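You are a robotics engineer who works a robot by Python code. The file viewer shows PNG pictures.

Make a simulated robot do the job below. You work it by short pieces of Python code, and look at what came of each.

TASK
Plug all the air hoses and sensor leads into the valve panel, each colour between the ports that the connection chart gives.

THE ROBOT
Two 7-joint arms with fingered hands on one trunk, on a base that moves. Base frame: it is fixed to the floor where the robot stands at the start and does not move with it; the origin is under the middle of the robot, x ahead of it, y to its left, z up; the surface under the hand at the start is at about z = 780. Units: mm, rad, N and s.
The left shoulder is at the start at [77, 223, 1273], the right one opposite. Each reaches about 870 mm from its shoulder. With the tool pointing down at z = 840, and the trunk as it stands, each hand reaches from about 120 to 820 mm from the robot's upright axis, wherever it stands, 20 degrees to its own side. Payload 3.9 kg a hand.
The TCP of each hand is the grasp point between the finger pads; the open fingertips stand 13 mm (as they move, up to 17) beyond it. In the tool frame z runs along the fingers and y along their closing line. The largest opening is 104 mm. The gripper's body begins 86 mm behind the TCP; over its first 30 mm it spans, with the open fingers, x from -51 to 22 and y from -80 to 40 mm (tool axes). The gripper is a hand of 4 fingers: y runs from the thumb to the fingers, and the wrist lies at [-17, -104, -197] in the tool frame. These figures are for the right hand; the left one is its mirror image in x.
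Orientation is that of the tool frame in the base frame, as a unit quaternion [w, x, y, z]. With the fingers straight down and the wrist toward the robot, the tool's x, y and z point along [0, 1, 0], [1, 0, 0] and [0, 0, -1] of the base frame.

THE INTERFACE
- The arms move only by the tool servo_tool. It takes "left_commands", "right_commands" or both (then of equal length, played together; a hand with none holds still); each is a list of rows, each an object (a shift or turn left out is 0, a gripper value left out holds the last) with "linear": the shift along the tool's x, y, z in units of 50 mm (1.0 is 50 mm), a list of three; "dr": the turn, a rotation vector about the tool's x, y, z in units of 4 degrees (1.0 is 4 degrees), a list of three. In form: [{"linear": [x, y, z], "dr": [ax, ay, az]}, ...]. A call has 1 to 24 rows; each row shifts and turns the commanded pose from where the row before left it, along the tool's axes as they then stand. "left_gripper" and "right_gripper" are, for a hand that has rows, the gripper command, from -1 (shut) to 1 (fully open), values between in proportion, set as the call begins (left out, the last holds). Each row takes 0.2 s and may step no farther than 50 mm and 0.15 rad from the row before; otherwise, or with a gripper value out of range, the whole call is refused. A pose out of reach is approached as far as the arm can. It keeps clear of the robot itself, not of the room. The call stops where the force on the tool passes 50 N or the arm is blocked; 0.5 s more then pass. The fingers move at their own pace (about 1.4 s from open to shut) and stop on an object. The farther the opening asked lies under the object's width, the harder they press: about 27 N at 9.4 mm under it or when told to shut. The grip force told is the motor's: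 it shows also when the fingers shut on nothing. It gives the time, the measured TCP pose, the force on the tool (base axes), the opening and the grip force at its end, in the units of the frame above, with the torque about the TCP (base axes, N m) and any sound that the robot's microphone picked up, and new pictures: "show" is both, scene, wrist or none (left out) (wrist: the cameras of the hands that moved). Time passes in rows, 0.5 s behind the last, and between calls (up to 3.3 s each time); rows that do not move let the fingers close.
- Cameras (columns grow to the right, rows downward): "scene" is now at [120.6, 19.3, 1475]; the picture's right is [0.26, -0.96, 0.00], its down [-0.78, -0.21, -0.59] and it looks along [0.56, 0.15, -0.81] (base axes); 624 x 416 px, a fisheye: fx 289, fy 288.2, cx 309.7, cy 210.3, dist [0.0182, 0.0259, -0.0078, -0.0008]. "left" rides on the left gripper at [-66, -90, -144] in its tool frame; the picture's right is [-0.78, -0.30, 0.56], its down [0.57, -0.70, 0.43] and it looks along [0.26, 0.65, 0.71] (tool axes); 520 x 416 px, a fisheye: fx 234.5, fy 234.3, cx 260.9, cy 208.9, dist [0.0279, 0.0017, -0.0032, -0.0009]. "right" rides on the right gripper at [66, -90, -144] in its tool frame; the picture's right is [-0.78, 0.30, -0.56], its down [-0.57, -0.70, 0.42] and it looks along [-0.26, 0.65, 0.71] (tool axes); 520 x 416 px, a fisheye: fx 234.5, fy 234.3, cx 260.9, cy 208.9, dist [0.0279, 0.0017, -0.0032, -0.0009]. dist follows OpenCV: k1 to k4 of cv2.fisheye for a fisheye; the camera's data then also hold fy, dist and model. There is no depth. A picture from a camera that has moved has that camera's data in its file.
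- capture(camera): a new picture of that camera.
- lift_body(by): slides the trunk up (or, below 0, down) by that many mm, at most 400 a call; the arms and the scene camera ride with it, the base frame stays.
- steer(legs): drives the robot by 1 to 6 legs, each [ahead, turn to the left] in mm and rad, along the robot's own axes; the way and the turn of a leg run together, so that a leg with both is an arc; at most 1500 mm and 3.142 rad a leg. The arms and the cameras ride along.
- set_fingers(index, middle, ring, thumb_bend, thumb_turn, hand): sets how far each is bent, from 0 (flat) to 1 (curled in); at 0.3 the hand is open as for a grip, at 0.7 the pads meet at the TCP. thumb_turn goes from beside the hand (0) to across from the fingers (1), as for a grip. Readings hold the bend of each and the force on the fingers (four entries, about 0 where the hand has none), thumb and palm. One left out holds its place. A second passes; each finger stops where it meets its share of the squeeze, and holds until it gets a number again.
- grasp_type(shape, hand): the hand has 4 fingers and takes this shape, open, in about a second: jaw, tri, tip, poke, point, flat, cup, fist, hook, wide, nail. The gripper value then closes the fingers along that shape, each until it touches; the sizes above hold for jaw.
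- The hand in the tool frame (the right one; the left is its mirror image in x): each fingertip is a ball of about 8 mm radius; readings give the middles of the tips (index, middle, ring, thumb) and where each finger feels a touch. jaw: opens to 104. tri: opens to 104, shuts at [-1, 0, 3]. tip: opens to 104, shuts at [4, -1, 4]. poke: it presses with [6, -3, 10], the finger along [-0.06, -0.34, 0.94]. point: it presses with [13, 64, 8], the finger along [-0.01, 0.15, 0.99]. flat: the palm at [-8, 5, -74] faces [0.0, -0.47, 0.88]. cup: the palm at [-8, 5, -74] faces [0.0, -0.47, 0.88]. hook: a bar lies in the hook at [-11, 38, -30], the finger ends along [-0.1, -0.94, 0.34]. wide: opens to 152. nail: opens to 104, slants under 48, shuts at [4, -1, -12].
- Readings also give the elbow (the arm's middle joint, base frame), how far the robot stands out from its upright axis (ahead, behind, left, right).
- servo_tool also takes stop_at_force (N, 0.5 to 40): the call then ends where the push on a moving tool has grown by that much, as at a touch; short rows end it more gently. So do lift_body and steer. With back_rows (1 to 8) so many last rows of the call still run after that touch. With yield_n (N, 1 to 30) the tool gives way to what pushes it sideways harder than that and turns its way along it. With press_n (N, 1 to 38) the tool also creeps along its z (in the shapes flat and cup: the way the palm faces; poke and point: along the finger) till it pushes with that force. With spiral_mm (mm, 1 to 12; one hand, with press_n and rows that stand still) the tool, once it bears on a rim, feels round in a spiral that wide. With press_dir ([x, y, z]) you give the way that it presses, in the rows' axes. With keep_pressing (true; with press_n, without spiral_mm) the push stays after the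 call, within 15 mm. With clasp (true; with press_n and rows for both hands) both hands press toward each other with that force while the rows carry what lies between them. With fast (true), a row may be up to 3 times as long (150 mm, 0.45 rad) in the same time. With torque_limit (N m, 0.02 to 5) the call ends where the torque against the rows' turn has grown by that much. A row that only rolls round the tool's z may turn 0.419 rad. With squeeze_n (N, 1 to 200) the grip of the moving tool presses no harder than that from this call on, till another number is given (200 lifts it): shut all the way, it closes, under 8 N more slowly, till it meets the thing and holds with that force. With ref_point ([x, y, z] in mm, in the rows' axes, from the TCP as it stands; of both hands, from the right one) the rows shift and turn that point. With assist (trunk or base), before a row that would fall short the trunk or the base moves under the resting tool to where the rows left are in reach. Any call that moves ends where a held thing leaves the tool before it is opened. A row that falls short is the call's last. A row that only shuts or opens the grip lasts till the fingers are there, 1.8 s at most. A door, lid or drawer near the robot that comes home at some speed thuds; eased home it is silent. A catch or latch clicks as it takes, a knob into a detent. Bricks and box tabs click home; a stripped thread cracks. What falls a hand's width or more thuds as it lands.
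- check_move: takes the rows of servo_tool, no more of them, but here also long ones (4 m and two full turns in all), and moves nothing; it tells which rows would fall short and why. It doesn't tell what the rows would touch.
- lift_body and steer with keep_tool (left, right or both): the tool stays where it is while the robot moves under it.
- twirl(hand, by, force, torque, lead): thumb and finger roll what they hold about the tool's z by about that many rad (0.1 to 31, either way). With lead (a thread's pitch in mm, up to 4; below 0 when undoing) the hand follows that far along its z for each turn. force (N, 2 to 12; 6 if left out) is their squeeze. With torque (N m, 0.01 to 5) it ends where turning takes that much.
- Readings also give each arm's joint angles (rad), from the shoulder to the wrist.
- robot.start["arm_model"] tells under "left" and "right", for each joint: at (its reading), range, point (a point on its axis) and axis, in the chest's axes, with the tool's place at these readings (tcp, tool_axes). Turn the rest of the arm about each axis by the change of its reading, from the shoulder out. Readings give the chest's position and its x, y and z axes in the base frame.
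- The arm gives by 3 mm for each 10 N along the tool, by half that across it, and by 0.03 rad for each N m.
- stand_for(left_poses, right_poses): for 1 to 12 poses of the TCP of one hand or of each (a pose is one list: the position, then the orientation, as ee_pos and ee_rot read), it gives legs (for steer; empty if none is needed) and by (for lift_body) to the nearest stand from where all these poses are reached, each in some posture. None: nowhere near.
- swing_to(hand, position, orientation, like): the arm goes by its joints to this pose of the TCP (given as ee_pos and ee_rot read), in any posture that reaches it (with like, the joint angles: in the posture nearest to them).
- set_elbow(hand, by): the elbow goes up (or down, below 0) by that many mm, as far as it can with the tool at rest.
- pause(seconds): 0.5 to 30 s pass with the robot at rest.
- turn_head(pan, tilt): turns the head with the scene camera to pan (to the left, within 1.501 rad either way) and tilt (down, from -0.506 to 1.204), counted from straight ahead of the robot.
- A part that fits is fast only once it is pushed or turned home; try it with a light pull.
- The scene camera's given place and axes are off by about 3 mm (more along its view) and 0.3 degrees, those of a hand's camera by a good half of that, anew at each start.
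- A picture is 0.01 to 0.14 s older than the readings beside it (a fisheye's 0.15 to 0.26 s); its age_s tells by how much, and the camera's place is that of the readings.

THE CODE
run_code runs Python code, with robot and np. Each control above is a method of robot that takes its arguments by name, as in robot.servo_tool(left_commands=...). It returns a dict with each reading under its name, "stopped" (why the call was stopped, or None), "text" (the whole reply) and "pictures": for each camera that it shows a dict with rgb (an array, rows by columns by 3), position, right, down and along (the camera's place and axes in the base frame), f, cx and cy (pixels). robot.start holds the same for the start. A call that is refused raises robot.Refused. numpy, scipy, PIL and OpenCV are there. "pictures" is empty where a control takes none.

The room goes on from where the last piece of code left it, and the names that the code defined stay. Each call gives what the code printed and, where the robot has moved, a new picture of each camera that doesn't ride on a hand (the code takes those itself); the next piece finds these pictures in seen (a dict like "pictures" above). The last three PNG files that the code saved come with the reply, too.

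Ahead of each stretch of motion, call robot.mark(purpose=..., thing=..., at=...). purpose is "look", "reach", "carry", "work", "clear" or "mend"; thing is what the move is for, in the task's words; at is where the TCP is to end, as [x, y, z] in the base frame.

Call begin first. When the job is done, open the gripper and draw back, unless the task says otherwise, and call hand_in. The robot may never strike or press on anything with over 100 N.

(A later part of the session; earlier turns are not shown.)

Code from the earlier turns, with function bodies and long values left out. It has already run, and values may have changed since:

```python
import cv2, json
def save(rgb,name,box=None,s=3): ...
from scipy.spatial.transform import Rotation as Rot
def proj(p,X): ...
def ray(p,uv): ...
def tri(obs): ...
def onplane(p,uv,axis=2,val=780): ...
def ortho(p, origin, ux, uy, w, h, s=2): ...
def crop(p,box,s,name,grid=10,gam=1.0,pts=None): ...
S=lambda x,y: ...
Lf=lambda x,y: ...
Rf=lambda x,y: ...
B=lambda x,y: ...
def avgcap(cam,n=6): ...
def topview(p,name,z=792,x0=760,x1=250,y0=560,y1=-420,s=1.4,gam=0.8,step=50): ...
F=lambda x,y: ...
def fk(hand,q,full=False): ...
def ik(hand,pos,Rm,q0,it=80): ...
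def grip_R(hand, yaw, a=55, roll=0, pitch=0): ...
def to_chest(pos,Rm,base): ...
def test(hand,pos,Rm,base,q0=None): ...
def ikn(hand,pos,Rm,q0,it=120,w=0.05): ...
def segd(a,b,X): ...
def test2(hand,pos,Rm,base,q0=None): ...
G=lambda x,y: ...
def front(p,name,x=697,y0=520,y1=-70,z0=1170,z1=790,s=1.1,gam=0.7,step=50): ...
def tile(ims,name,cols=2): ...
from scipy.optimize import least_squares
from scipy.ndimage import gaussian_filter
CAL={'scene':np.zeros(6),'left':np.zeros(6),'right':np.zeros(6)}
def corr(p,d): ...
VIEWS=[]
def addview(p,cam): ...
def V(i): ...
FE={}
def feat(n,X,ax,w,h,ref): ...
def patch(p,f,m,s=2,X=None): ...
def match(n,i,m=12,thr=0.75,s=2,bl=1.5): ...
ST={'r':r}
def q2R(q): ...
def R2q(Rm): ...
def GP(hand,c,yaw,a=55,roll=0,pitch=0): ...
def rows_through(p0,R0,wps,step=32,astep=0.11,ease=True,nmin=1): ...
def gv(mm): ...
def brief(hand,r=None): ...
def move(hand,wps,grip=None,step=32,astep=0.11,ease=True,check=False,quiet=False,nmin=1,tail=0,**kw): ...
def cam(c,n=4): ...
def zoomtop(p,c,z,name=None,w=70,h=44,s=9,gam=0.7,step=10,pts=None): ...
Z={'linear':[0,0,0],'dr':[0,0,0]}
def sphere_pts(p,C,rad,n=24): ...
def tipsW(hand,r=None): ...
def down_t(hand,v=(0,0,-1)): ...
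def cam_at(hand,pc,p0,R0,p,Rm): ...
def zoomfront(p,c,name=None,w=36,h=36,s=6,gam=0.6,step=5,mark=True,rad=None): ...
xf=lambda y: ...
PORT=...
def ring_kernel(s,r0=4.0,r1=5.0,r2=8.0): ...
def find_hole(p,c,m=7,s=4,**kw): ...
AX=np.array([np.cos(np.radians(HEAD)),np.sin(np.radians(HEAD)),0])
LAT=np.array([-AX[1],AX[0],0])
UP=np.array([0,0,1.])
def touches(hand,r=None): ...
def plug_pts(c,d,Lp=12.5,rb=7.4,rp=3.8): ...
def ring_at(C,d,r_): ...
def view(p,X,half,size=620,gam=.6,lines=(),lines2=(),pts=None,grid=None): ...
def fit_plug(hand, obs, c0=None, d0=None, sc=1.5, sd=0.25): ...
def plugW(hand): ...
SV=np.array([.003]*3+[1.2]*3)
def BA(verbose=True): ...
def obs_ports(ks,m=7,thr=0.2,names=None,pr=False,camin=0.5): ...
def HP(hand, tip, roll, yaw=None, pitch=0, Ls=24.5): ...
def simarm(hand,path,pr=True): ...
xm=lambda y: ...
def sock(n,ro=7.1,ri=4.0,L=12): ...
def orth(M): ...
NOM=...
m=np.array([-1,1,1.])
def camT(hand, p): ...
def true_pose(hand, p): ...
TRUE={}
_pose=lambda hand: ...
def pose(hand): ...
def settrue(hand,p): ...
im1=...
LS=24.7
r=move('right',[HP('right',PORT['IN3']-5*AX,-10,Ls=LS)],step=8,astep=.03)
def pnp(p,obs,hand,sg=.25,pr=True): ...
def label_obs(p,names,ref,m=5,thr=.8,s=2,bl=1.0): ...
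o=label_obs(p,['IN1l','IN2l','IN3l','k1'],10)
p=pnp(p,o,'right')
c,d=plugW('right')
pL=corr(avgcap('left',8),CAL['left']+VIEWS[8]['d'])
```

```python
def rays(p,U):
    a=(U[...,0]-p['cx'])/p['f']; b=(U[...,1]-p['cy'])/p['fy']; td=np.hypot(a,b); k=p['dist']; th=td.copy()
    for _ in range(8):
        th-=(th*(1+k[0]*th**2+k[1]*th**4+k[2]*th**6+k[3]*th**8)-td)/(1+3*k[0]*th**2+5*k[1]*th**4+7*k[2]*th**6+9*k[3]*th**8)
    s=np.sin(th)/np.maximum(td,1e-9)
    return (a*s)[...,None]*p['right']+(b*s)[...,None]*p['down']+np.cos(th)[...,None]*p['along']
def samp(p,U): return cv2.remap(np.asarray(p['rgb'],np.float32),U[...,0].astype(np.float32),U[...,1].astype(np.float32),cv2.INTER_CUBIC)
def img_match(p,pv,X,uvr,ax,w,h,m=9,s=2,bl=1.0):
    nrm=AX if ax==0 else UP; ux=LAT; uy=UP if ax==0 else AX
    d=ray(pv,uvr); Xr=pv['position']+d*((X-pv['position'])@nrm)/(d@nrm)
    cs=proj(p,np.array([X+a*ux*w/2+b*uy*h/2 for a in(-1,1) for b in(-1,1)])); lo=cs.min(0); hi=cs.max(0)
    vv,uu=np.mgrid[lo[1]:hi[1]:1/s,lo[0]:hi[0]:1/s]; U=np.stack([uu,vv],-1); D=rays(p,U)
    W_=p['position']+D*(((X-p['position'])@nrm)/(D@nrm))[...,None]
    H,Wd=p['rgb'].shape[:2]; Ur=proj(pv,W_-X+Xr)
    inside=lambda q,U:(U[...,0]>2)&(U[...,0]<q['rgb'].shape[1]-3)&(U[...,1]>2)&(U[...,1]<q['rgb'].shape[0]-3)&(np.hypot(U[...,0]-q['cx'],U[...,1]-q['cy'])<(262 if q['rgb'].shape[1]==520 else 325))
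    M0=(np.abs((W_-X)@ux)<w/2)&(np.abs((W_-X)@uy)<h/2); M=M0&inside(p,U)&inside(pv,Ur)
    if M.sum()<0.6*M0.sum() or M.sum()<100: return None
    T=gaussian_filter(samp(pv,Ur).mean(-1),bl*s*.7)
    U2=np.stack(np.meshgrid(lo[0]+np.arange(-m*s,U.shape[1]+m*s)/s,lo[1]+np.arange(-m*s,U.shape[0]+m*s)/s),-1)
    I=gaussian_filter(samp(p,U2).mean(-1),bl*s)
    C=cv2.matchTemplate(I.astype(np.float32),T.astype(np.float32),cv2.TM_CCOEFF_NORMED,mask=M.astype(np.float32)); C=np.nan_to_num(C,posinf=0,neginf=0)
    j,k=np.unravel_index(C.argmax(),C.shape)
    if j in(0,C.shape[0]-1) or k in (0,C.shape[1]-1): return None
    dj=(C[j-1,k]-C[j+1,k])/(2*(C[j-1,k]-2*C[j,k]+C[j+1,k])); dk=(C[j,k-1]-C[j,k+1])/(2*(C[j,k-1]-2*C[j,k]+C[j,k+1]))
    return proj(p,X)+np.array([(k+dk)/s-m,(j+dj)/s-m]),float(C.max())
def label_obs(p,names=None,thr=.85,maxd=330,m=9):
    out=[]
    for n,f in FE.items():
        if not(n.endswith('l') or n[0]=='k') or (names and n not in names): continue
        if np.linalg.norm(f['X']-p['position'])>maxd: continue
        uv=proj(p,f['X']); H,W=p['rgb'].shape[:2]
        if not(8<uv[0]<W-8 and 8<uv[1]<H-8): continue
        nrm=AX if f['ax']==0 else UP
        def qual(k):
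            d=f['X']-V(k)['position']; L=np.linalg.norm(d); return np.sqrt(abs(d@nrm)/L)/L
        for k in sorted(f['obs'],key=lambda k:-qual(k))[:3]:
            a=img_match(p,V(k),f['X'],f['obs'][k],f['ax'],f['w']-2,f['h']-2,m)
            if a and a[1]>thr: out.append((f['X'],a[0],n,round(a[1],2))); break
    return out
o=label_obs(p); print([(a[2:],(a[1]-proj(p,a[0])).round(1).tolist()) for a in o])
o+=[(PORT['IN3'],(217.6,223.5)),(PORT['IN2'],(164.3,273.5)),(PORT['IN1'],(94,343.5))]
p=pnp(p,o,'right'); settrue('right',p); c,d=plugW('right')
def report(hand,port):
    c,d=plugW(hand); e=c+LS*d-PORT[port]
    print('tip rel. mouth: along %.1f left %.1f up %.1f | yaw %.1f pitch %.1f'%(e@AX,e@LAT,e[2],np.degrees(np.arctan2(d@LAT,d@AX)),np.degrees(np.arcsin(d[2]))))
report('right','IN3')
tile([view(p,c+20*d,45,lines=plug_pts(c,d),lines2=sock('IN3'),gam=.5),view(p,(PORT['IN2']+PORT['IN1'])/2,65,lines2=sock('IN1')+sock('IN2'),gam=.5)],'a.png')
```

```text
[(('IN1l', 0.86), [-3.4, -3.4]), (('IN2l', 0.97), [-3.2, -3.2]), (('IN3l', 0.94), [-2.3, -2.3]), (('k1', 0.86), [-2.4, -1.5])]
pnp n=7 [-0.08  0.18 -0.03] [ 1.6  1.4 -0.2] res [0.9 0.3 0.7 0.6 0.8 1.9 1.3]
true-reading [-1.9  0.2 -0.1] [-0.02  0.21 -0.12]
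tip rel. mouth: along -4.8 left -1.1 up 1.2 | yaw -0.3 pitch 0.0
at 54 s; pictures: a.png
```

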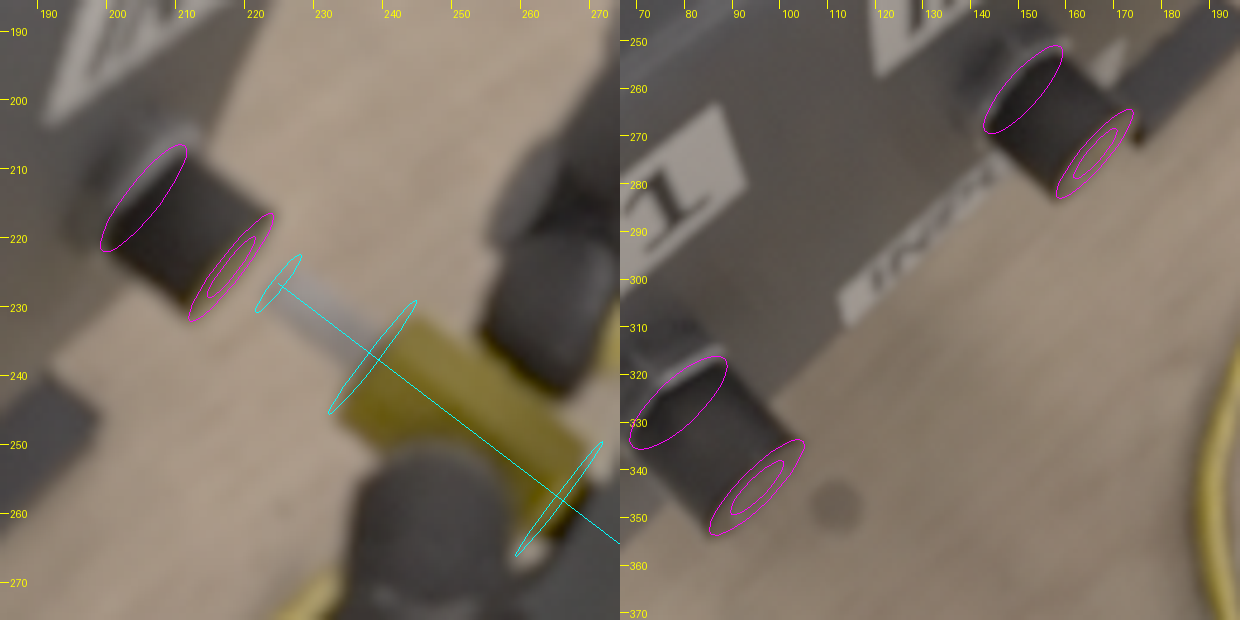

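```python
robot.mark(purpose='work',thing='yellow plug into IN 3',at=[664,-7,866])
r=move('right',[HP('right',PORT['IN3']-2*AX,-10,Ls=LS),HP('right',PORT['IN3']+7*AX,-10,Ls=LS)],step=1.3,astep=.03,ease=False,stop_at_force=4)
def look(hand,port,n=5,half=45,name='a.png',obs=True,extra=()):
    global p,pL
    p=cam(hand,n); o=label_obs(p); print([a[2:] for a in o])
    if len(o)+len(extra): p=pnp(p,o+list(extra),hand)
    settrue(hand,p); c,d=plugW(hand); report(hand,port)
    ims=[view(p,c+15*d,half,lines=plug_pts(c,d,Lp=LS-12),lines2=pmodel(port)[:1],gam=.5)]
    if obs:
        oc='left' if hand=='right' else 'right'
        pL=corr(avgcap(oc,8),CAL[oc]+OBSD[oc]); hw=int(np.clip(234*50/np.linalg.norm(pL['position']-c),14,45))
        ims.append(view(pL,c+10*d,hw,lines=[np.array([c-12*d,c+LS*d])],lines2=pmodel(port)[:1]))
    else: ims.append(view(p,c+15*d,half,gam=.5))
    tile(ims,name)
OBSD={'left':VIEWS[8]['d'],'right':np.zeros(6)}
def pmodel(n): return sock(n) if (n.startswith('IN') or n[-1]=='S') else sock(n,8.5,4.3,12)
look('right','IN3',obs=False)
```

```text
t 55.6 stop stopped in row 7 (right hand): the force on the tool changed by as much as was asked; the commanded pose now lies on the row's line, as far along as the tool got | pinch [646.8  -6.1 877.6] F [-1.5, -0.1, -0.7] T [0.03, -0.04, 0.0] w 11.5 gf 6.9
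   tips [8.1, 8.5, -12.6] [11.0, -16.7, -12.5] ff [7.0, 0.0, 0.1, 0.0, 6.8, 0.0] q [0.67, 1.02, -1.16, 1.46, 0.35, -1.36, 2.31] elb [257.1, -14.3, 1157.9]
   > right_touch: [[10.0, 3.6, -11.0], -, -, [9.9, -11.7, -13.0]]
   > right joints allow a turn about the tool's z of: [1.571, -2.967]
   > stopped in row 7 (right hand): the force on the tool changed by as much as was asked; the commanded pose now lies on the row's line, as far along as the tool got
   err [-6.   1.9  0.5] [-0.1  0.2  0.4]
[('IN1l', 0.85), ('IN2l', 0.97), ('IN3l', 0.91)]
pnp n=3 [-0.08  0.09  0.07] [ 0.8 -0.   1.6] res [0.1 0.2 0. ]
true-reading [-0.3 -1.2  0.1] [ 0.04  0.06 -0.18]
tip rel. mouth: along 0.7 left 0.6 up 0.5 | yaw 0.2 pitch -0.2
at 56 s; pictures: scene, a.png
```

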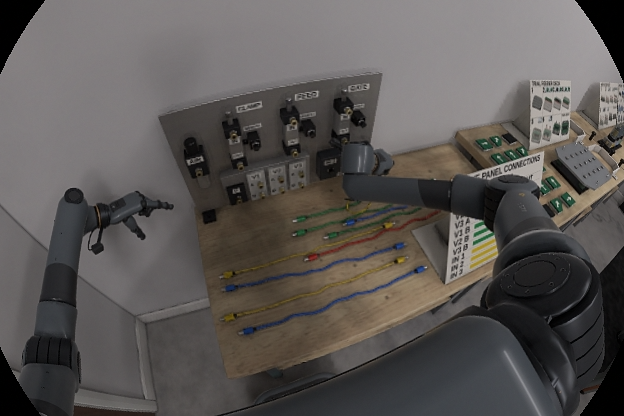

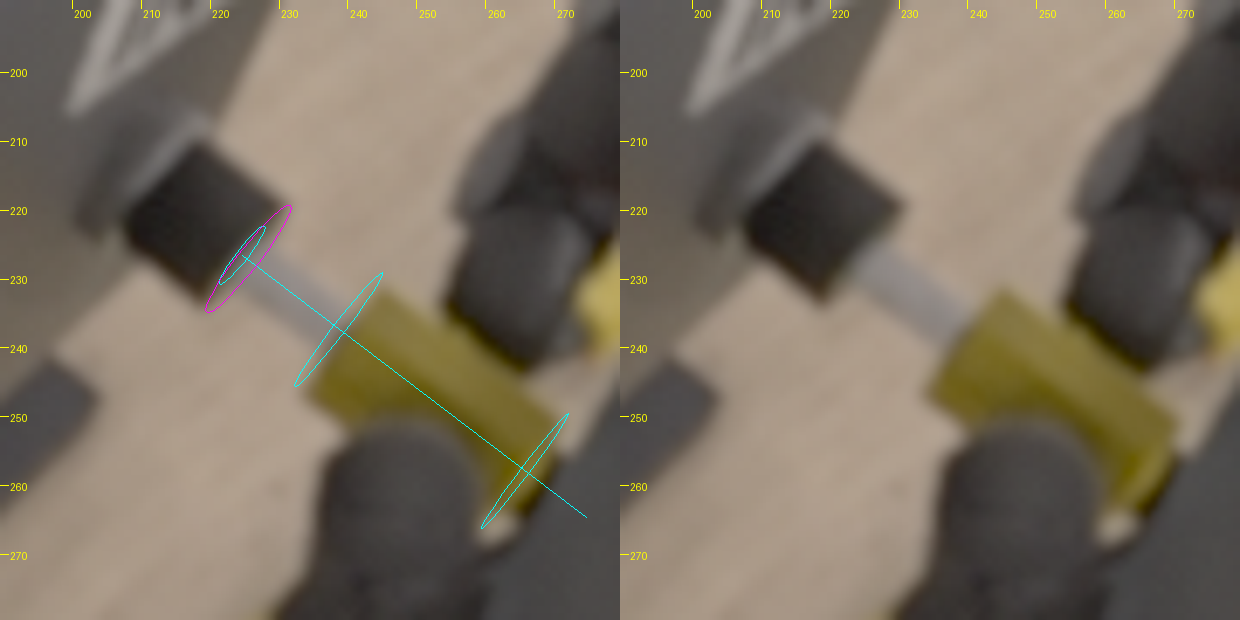

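```python
def tdir(hand,v): return (pose(hand)[1].T@np.array(v,float)).tolist()
r=robot.servo_tool(right_commands=[Z]*3,press_n=4,press_dir=tdir('right',AX),spiral_mm=3.5); ST['r']=r; brief('right')
look('right','IN3',obs=False)
```

```text
t 61.7 stop stopped in row 3 (right hand): it sank and bears again, or is held from two sides; the commanded pose is now the measured one | pinch [652.8  -9.8 877.8] F [-1.7, 0.9, 0.1] T [-0.04, -0.03, 0.0] w 11.8 gf 7.0
   tips [8.1, 8.5, -12.6] [11.0, -16.7, -12.5] ff [7.7, 0.0, 0.0, 0.0, 6.9, 0.0] q [0.67, 1.0, -1.15, 1.43, 0.34, -1.34, 2.3] elb [259.3, -11.1, 1155.1]
   > right_touch: [[9.4, 4.7, -10.7], -, -, [9.4, -10.6, -13.1]]
   > right joints allow a turn about the tool's z of: [1.396, -2.967]
   > the right tool went since the first touch: [7.3, -2.6, -0.9]
   > stopped in row 3 (right hand): it sank and bears again, or is held from two sides; the commanded pose is now the measured one
[('IN2l', 0.96), ('IN3l', 0.89)]
pnp n=2 [-0.07  0.06  0.05] [0.5 0.2 0.4] res [0.1 0.1]
true-reading [ 0.7  0.  -0.7] [0.08 0.05 0.02]
tip rel. mouth: along 7.7 left -1.3 up 0.1 | yaw 0.7 pitch 0.3
at 62 s; pictures: scene, a.png
```

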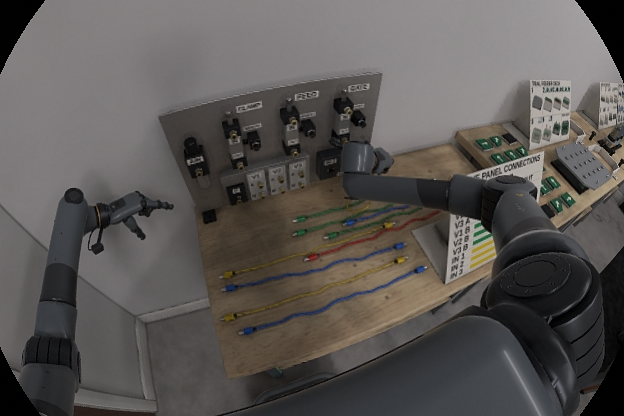

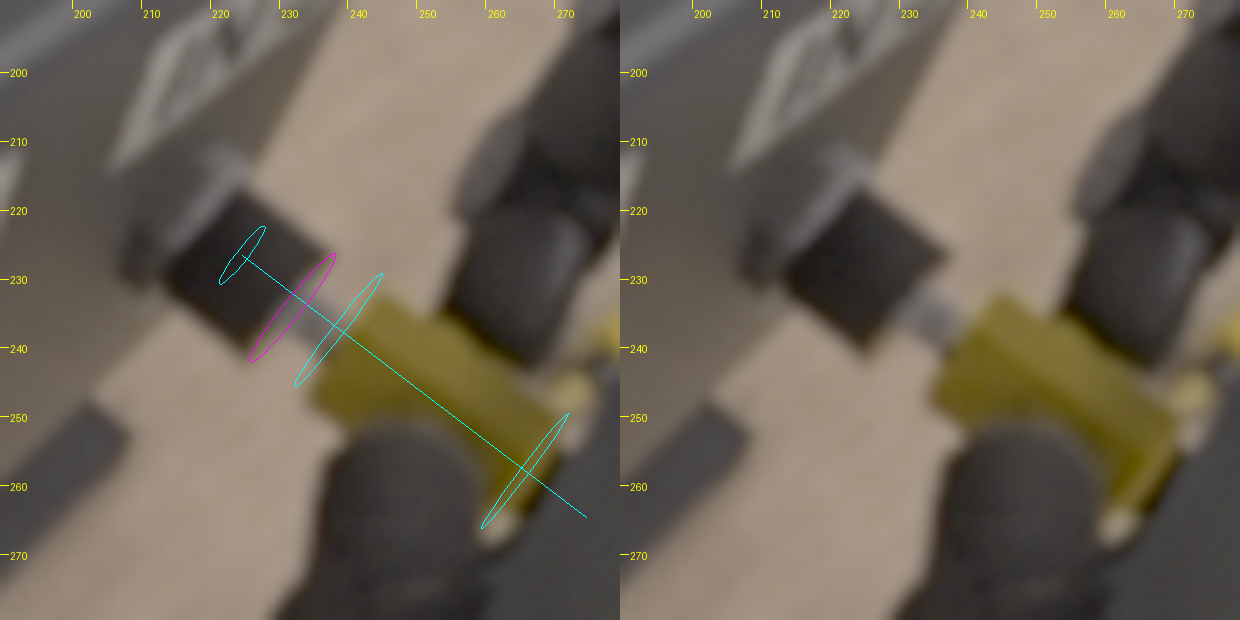

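```python
r=robot.servo_tool(right_commands=[Z]*6,press_n=10,press_dir=tdir('right',AX)); ST['r']=r; brief('right'); print(r['right_mean force'])
look('right','IN3',obs=False)
```

```text
t 63.1 stop None | pinch [655.3  -9.1 877.1] F [-8.2, -0.1, -0.5] T [0.05, -0.13, 0.02] w 11.5 gf 8.4
   tips [8.1, 8.5, -12.6] [11.0, -16.7, -12.5] ff [8.7, 0.1, 0.0, 0.0, 7.7, 0.0] q [0.68, 0.99, -1.15, 1.41, 0.34, -1.34, 2.29] elb [260.3, -10.3, 1155.0]
   > right_touch: [[9.9, 4.3, -10.6], -, -, [9.9, -10.9, -13.0]]
   > right joints allow a turn about the tool's z of: [1.396, -2.793]
[-6.32, -0.07, 0.0]
[('IN2l', 0.94), ('IN3l', 0.89)]
pnp n=2 [-0.08  0.04 -0.01] [0.8 1.4 0.4] res [0. 0.]
true-reading [-0.2 -1.1 -0.6] [ 0.09 -0.    0.08]
tip rel. mouth: along 9.3 left -1.7 up -0.3 | yaw 0.8 pitch 0.2
at 63 s; pictures: scene, a.png
```

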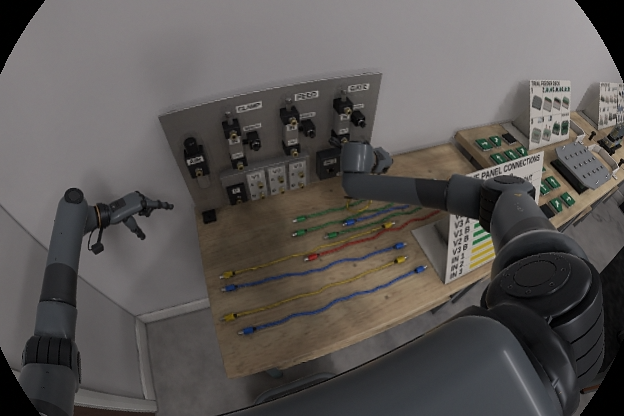

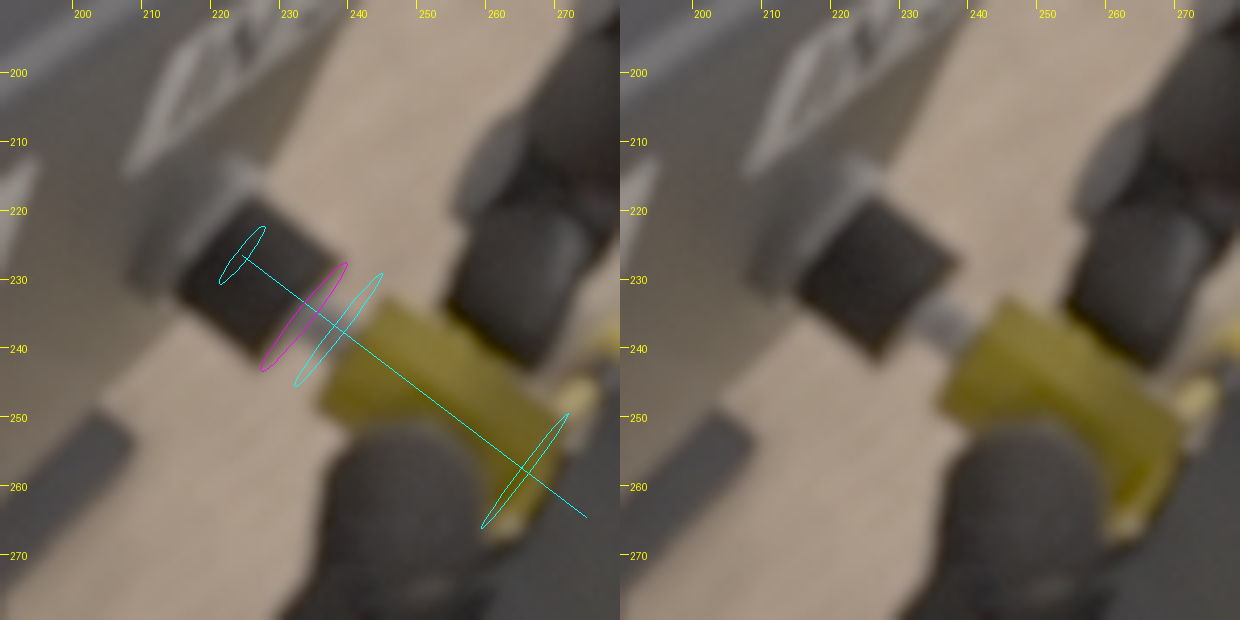

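```python
r=robot.servo_tool(right_commands=[Z]*6,press_n=15,press_dir=tdir('right',AX)); ST['r']=r; brief('right'); print(r['right_mean force'])
look('right','IN3',obs=False)
```

```text
t 64.5 stop None | pinch [662.7  -9.4 876.5] F [-8.1, -0.7, -1.0] T [0.0, -0.1, 0.07] w 11.1 gf 7.5
   tips [7.6, 8.4, -11.7] [11.0, -16.7, -12.5] ff [8.0, 0.0, 0.0, 0.0, 7.4, 0.0] q [0.7, 0.97, -1.16, 1.37, 0.34, -1.32, 2.27] elb [266.7, -5.9, 1153.1]
   > right_touch: [[8.4, 3.3, -11.7], -, -, [10.2, -12.4, -13.3]]
   > right joints allow a turn about the tool's z of: [1.222, -2.793]
[-7.47, -0.51, -0.67]
[('IN2l', 0.89)]
pnp n=1 [-0.01  0.09 -0.02] [2.  0.4 0.7] res [0.]
true-reading [-1.1 -1.3  0.6] [0.05 0.13 0.11]
tip rel. mouth: along 15.8 left -2.1 up 0.1 | yaw 0.8 pitch 0.1
at 65 s; pictures: scene, a.png
```

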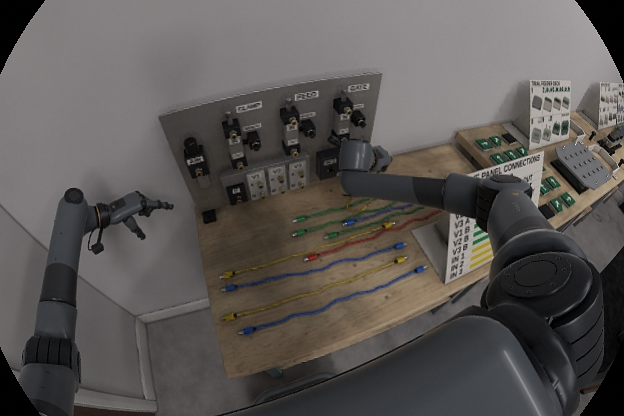

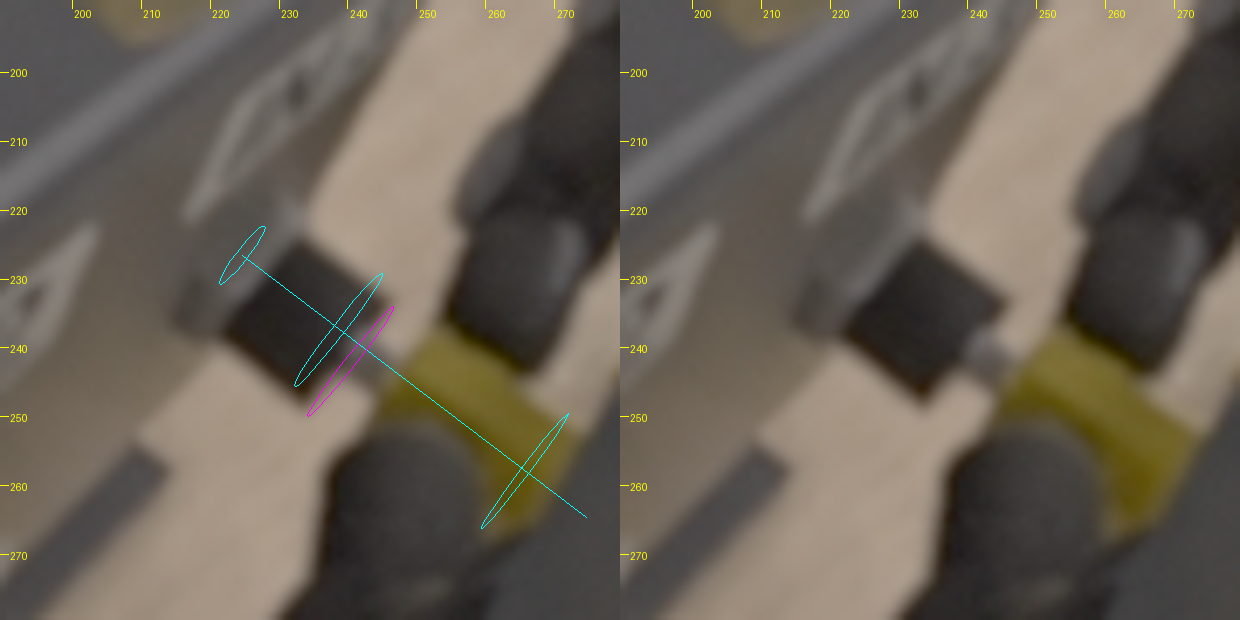

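```python
def shift(hand,v,n=1,**kw):
    l=(pose(hand)[1].T@np.array(v,float)/50/n).tolist()
    r=robot.servo_tool(**{hand+'_commands':[{'linear':l}]*n},**kw); ST['r']=r; brief(hand); return r
r=shift('right',-2*AX,4,squeeze_n=25)
print(r['right_bend'],r['right_shape'])
```

```text
t 65.8 stop None | pinch [666.3  -9.8 877.7] F [1.8, -1.5, 0.2] T [0.03, 0.03, -0.13] w 10.6 gf 6.0
   tips [7.6, 8.4, -11.7] [16.8, -15.8, -12.4] ff [5.1, 0.0, 0.1, 0.0, 6.0, 0.1] q [0.7, 0.97, -1.15, 1.36, 0.34, -1.32, 2.27] elb [267.3, -6.0, 1152.4]
   > right_touch: [[8.8, 3.4, -11.6], -, -, [11.8, -10.5, -12.0]]
   > right joints allow a turn about the tool's z of: [1.222, -2.793]
[0.75, 1.0, 1.0, 0.5, 0.88] fingers
at 66 s; pictures: scene
```

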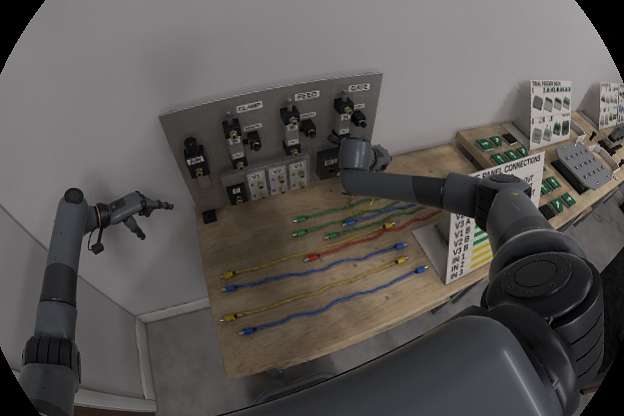

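```python
look('right','IN3',obs=False)
```

```text
[]
true-reading [ 0.9 -0.4 -0.6] [ 0.08 -0.09  0.12]
tip rel. mouth: along 21.3 left -1.4 up 0.3 | yaw 0.7 pitch 0.3
at 66 s; pictures: a.png
```

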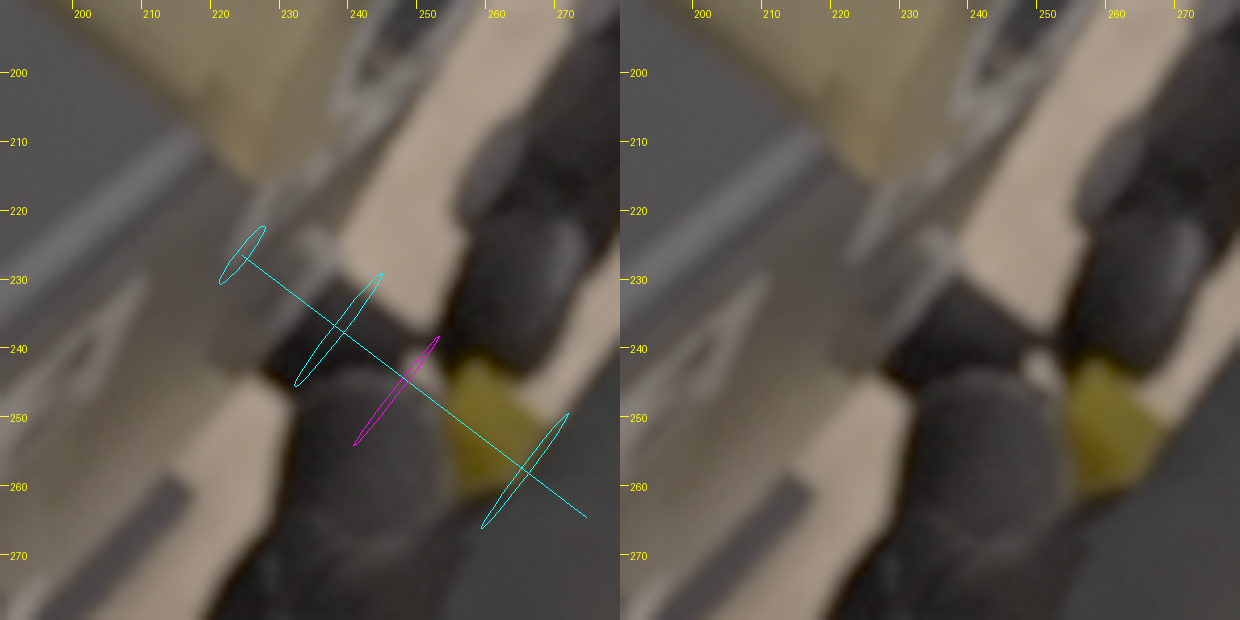

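```python
robot.mark(purpose='mend',thing='grip behind the yellow plug',at=[640,-7,876])
r=robot.set_fingers(index=0.56,thumb_bend=0.5,hand='right'); ST['r']=r; brief('right'); print(r['right_bend'])
p=cam('right'); 
tile([view(p,PORT['IN3']-15*AX,50,gam=.5,lines2=pmodel('IN3')[:1]),view(p,PORT['IN3']-15*AX,150,gam=.5)],'a.png')
```

```text
t 67.1 stop None | pinch [664.7  -9.7 877.7] F [-0.8, 0.4, -0.5] T [0.01, -0.02, 0.0] w 38.3 gf 0.0
   tips [8.1, 17.5, -1.7] [17.2, -35.9, 2.1] ff [0.0, 0.0, 0.0, 0.1, 0.0, 0.0] q [0.69, 0.97, -1.15, 1.37, 0.34, -1.32, 2.27] elb [265.4, -5.0, 1150.7]
[0.69, 1.0, 1.0, 0.54, 0.88]
at 67 s; pictures: scene, a.png
```

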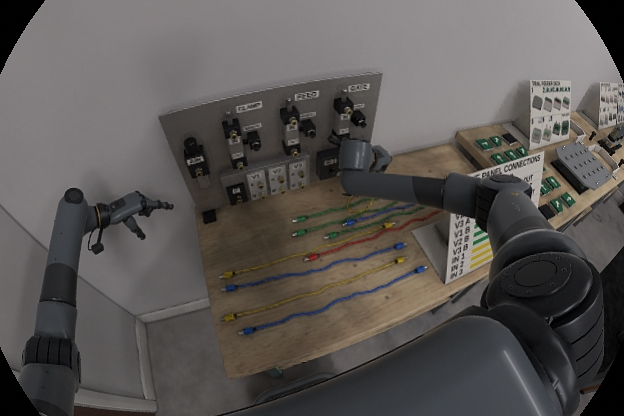

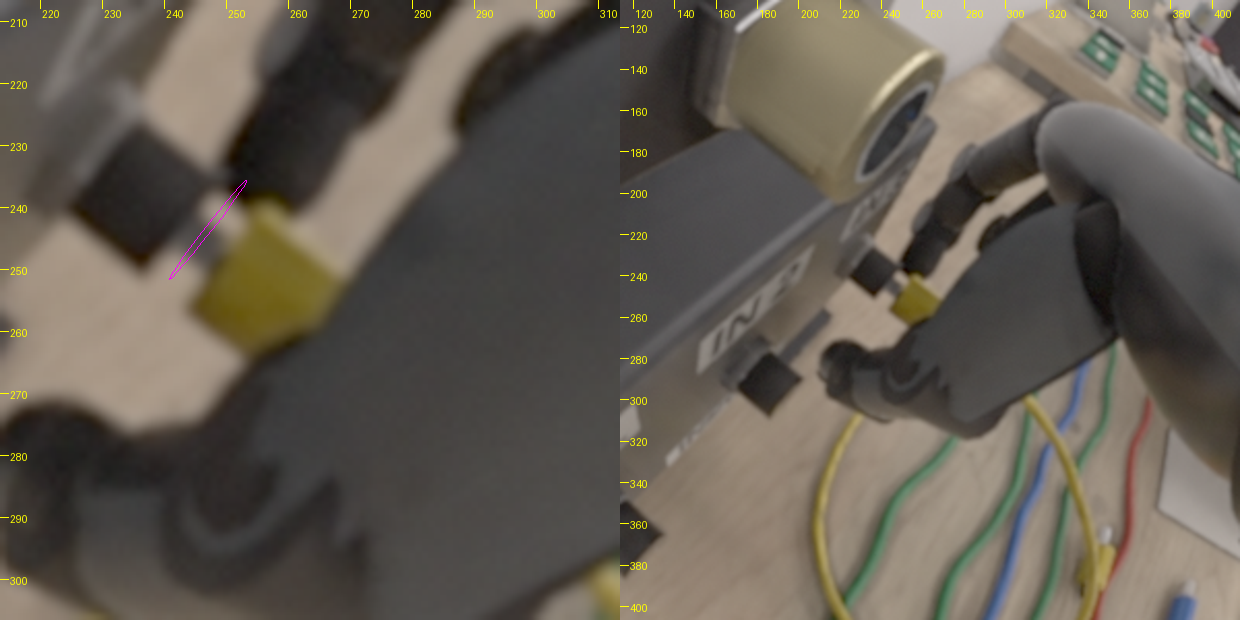

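```python
p=pnp(p,[(PORT['IN3'],(241.2,243.0)),(PORT['IN2'],onp2:=proj(p,PORT['IN2'])+np.array([-5.5,-.5]))][:1],'right'); settrue('right',p)
p0,R0=pose('right'); ti,tt=[p0+R0@np.array(t) for t in (r['right_fingertips'][0],r['right_fingertips'][3])]
rel=lambda X,port:np.array([(X-PORT[port])@AX,(X-PORT[port])@LAT,(X-PORT[port])[2]]).round(1)
print(rel(ti,'IN3'),rel(tt,'IN3'))
r=shift('right',-22*AX+1*LAT,4)
p=cam('right'); o=label_obs(p); p=pnp(p,o,'right'); settrue('right',p)
def tipsT(hand): p0,R0=pose(hand); ft=ST['r'][hand+'_fingertips']; return p0+R0@np.array(ft[0]),p0+R0@np.array(ft[3])
print([rel(t,'IN3') for t in tipsT('right')],r['right_bend'])
tile([view(p,PORT['IN3']-20*AX,50,gam=.5,lines2=pmodel('IN3')[:1]),view(p,PORT['IN3']-15*AX,150,gam=.5)],'a.png')
```

```text
pnp n=1 [-0.02  0.2  -0.03] [3.4 0.4 0.2] res [0.1]
true-reading [-2.1 -1.9 -1.3] [0.01 0.14 0.02]
[ -2.3 -26.3  -6.3] [ -6.1  26.8 -17.3]
t 68.3 stop None | pinch [641.7  -8.7 878.3] F [0.4, -0.3, -0.3] T [-0.01, -0.01, 0.0] w 48.0 gf 0.1
   tips [8.8, 26.4, 4.5] [17.2, -35.9, 2.1] ff [0.0, 0.0, 0.1, 0.1, 0.1, 0.0] q [0.64, 1.03, -1.13, 1.48, 0.32, -1.36, 2.3] elb [248.8, -18.6, 1156.3]
   > right joints allow a turn about the tool's z of: [1.571, -3.142]
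pnp n=4 [-0.05  0.17  0.01] [-1.2  0.8  0.4] res [0.2 0.2 0.1 0.3]
true-reading [ 1.7  0.1 -1.2] [-0.05  0.17  0.  ]
[array([-17. , -32.8, -10. ]), array([-25.2,  29.2, -16.8])] [0.56, 1.0, 1.0, 0.51, 0.88]
at 68 s; pictures: scene, a.png
```

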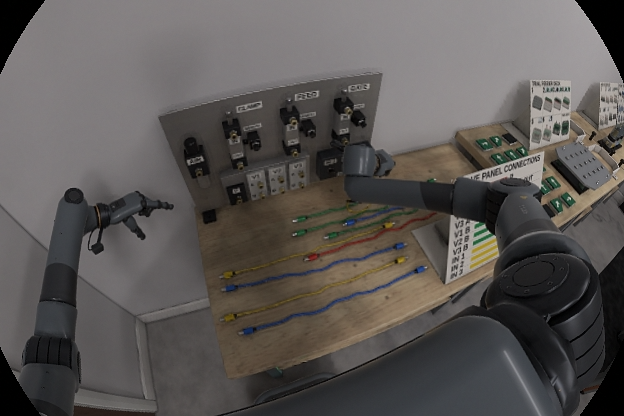

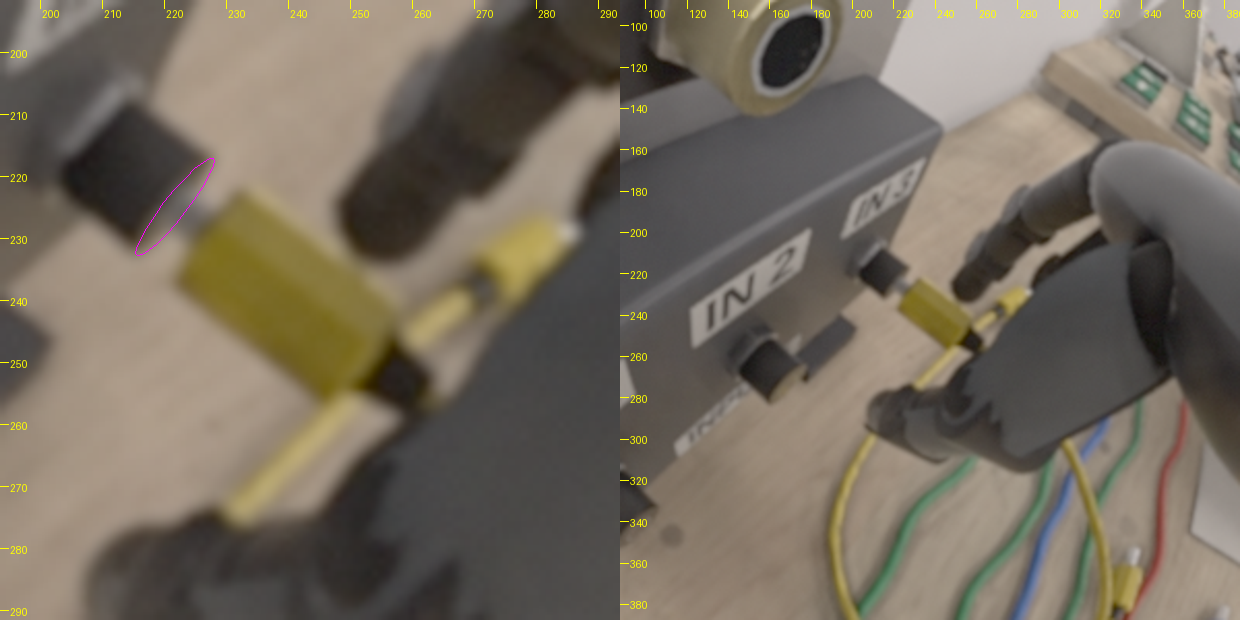

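```python
p0,R0=pose('right'); mid=np.array([10.5,-1.5,3.4])
tgt=PORT['IN3']-21*AX-0.8*LAT-0.4*UP
r=move('right',[(tgt-R0@mid,R0)],step=5,squeeze_n=200)
r=robot.set_fingers(index=0.75,thumb_bend=0.75,thumb_turn=0.91,hand='right'); ST['r']=r; brief('right'); print(r['right_bend'])
r=robot.pause(seconds=0.5); ST['r']=r; brief('right'); print(r['right_bend'])
p=cam('right'); o=label_obs(p); p=pnp(p,o,'right'); settrue('right',p)
print([rel(t,'IN3') for t in tipsT('right')])
tile([view(p,PORT['IN3']-15*AX,40,gam=.5,lines2=pmodel('IN3')[:1]),view(p,PORT['IN3']-15*AX,150,gam=.5)],'a.png')
```

```text
t 69.6 stop None | pinch [643.6  -2.1 890. ] F [-1.0, 0.1, -0.2] T [-0.02, 0.05, 0.01] w 48.0 gf 0.0
   tips [8.8, 26.4, 4.5] [17.2, -35.9, 2.1] ff [0.1, 0.0, 0.1, 0.0, 0.1, 0.0] q [0.65, 1.04, -1.12, 1.51, 0.33, -1.39, 2.29] elb [248.0, -19.0, 1159.9]
   > right joints allow a turn about the tool's z of: [1.571, -3.142]
   err [-1.7  1.8 -0.1] [ 0.  -0.1 -0. ]
t 70.9 stop None | pinch [643.1  -1.  890.3] F [-3.1, 3.9, 0.6] T [0.0, -0.02, 0.05] w 10.2 gf 16.6
   tips [8.1, 16.6, 3.0] [11.0, -8.7, 2.9] ff [14.7, 0.1, 0.1, 0.0, 18.0, 0.1] q [0.65, 1.04, -1.12, 1.52, 0.33, -1.39, 2.29] elb [252.9, -21.0, 1157.3]
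   > right_touch: [[9.3, 12.5, 2.6], -, -, [10.4, -2.7, 2.2]]
[0.64, 1.0, 1.0, 0.71, 0.94]
t 71.4 stop None | pinch [643.1  -1.  890.2] F [-3.5, 3.3, -0.3] T [-0.01, -0.04, 0.06] w 10.2 gf 16.5
   tips [8.5, 16.9, 3.0] [10.8, -8.0, 2.6] ff [14.8, 0.0, 0.0, 0.1, 18.0, 0.1] q [0.65, 1.04, -1.12, 1.52, 0.33, -1.39, 2.29] elb [252.9, -21.0, 1157.3]
   > right_touch: [[8.8, 12.0, 3.0], -, -, [10.6, -2.7, 2.7]]
[0.64, 1.0, 1.0, 0.71, 0.94]
pnp n=4 [0.09 0.09 0.04] [1.1 1.2 1. ] res [2.7 0.3 0.2 0.2]
true-reading [ 0.2 -0.6 -0.6] [-0.15 -0.15 -0.13]
[array([-20.3, -16.6,   2.2]), array([-24.5,   7.8,  -1.2])]
at 71 s; pictures: scene, a.png
```

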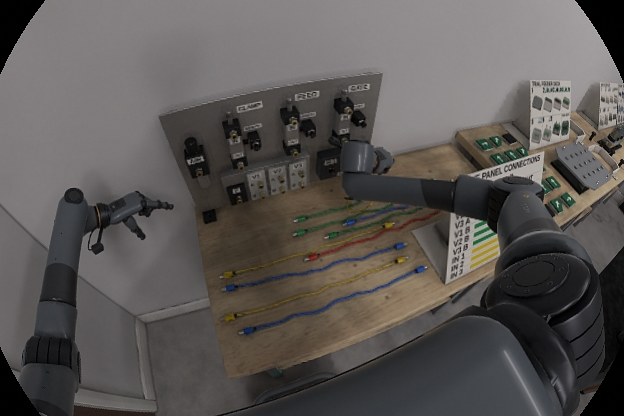

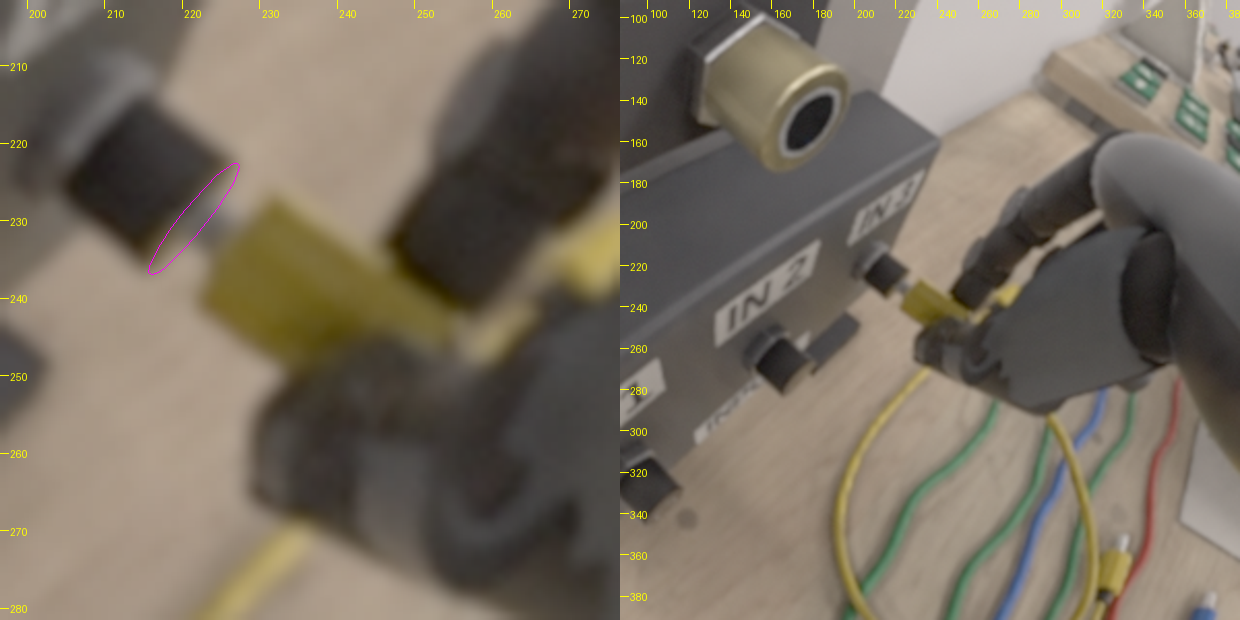

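```python
robot.mark(purpose='work',thing='yellow plug into IN 3',at=[651,-3,876])
p0,R0=pose('right')
r=move('right',[(p0+3.5*LAT+1*AX,R0),(p0+3.5*LAT+9*AX,R0)],step=1.2,ease=False,stop_at_force=18,tail=2); print(r.get('right_mean force'))
p=cam('right'); o=label_obs(p); p=pnp(p,o,'right'); settrue('right',p)
print([rel(t,'IN3') for t in tipsT('right')])
tile([view(p,PORT['IN3']-15*AX,40,gam=.5,lines2=pmodel('IN3')[:1]),view(p,PORT['IN3']-15*AX,150,gam=.5)],'a.png')
```

```text
t 73.9 stop None | pinch [644.3   1.4 889.6] F [-14.5, 0.2, 1.2] T [0.0, -0.05, -0.08] w 10.1 gf 17.8
   tips [8.5, 16.9, 3.0] [10.2, -7.8, 2.7] ff [17.9, 0.0, 0.1, 0.0, 19.2, 0.1] q [0.66, 1.02, -1.12, 1.49, 0.34, -1.4, 2.28] elb [255.8, -16.5, 1155.2]
   > right_touch: [[8.4, 13.5, 3.3], -, -, [8.4, -2.1, 2.8]]
   > right joints allow a turn about the tool's z of: [1.571, -3.142]
   err [-8.1 -0.2 -0. ] [ 0.1  0.2 -0.4]
[-14.43, 0.73, 1.42]
pnp n=3 [-0.13  0.03  0.11] [-0.3 -0.5  1.7] res [0.1 0.1 0.3]
true-reading [ 0.8 -2.4 -0.2] [-0.08  0.07 -0.13]
[array([-18.7, -16. ,   1.9]), array([-23.3,   8.1,  -1.7])]
at 74 s; pictures: scene, a.png
```

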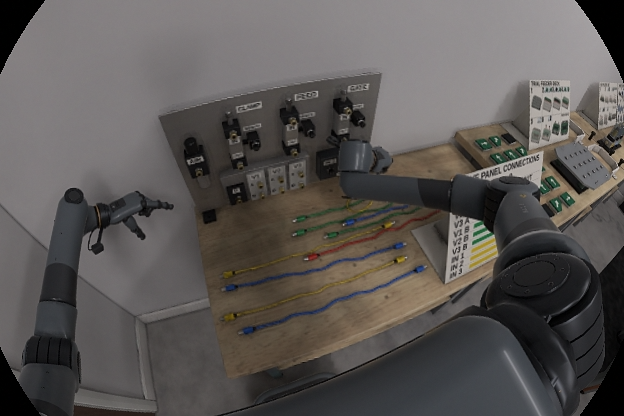

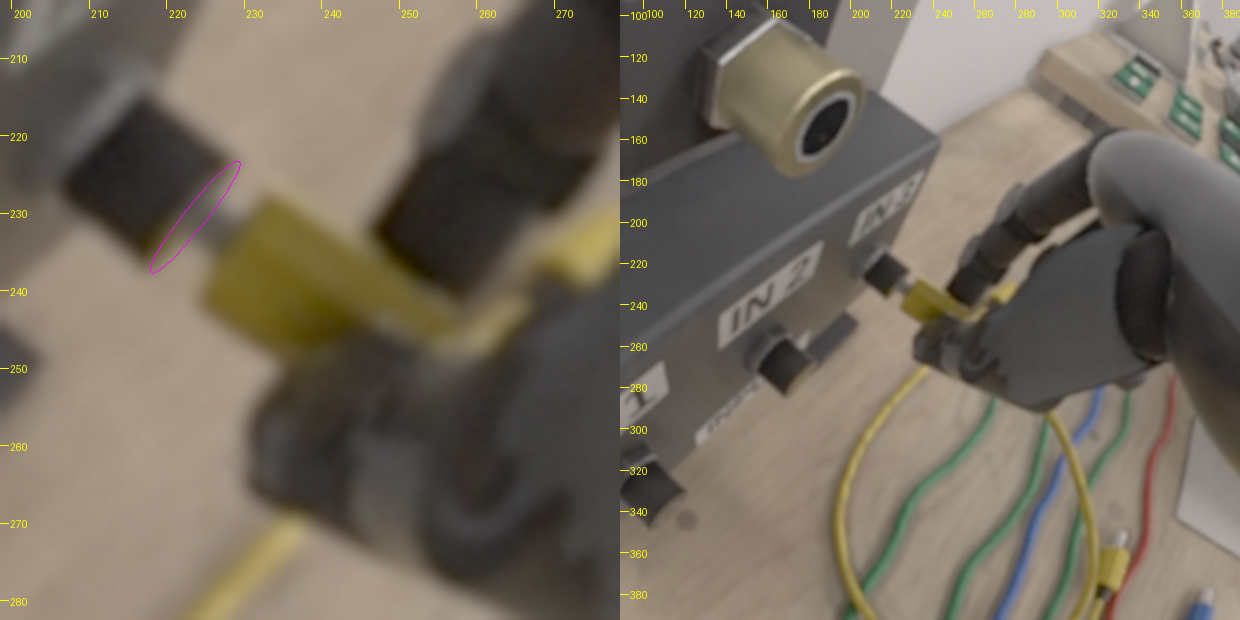

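```python
r=shift('right',4.5*LAT+1.5*AX,4); 
r=robot.pause(seconds=.5); ST['r']=r; print(r['right_mean force'])
p=cam('right'); o=label_obs(p); p=pnp(p,o,'right'); settrue('right',p)
print([rel(t,'IN3') for t in tipsT('right')])
tile([view(p,PORT['IN3']-15*AX,40,gam=.5,lines2=pmodel('IN3')[:1]),view(p,PORT['IN3']-15*AX,150,gam=.5)],'a.png')
```

```text
t 74.8 stop None | pinch [6.476e+02 5.000e-01 8.902e+02] F [-12.1, -2.0, 1.6] T [0.0, -0.01, -0.14] w 10.2 gf 18.4
   tips [8.5, 16.9, 3.0] [10.3, -8.1, 3.6] ff [19.1, 0.0, 0.0, 0.0, 17.1, 0.0] q [0.66, 1.0, -1.12, 1.48, 0.33, -1.4, 2.28] elb [260.1, -10.3, 1155.2]
   > right_touch: [[8.6, 12.6, 2.6], -, -, [8.1, -2.1, 3.8]]
   > right joints allow a turn about the tool's z of: [1.571, -3.142]
   > heard: snap
[-12.04, -1.89, 1.24]
pnp n=2 [-0.09  0.05  0.05] [-0.2  0.8  1.2] res [0.1 0.2]
true-reading [ 1.3  0.3 -0.5] [-0.   -0.12 -0.09]
[array([-15.1, -14.3,   2.4]), array([-19.3,  10. ,  -2.2])]
at 75 s; pictures: scene, a.png
```

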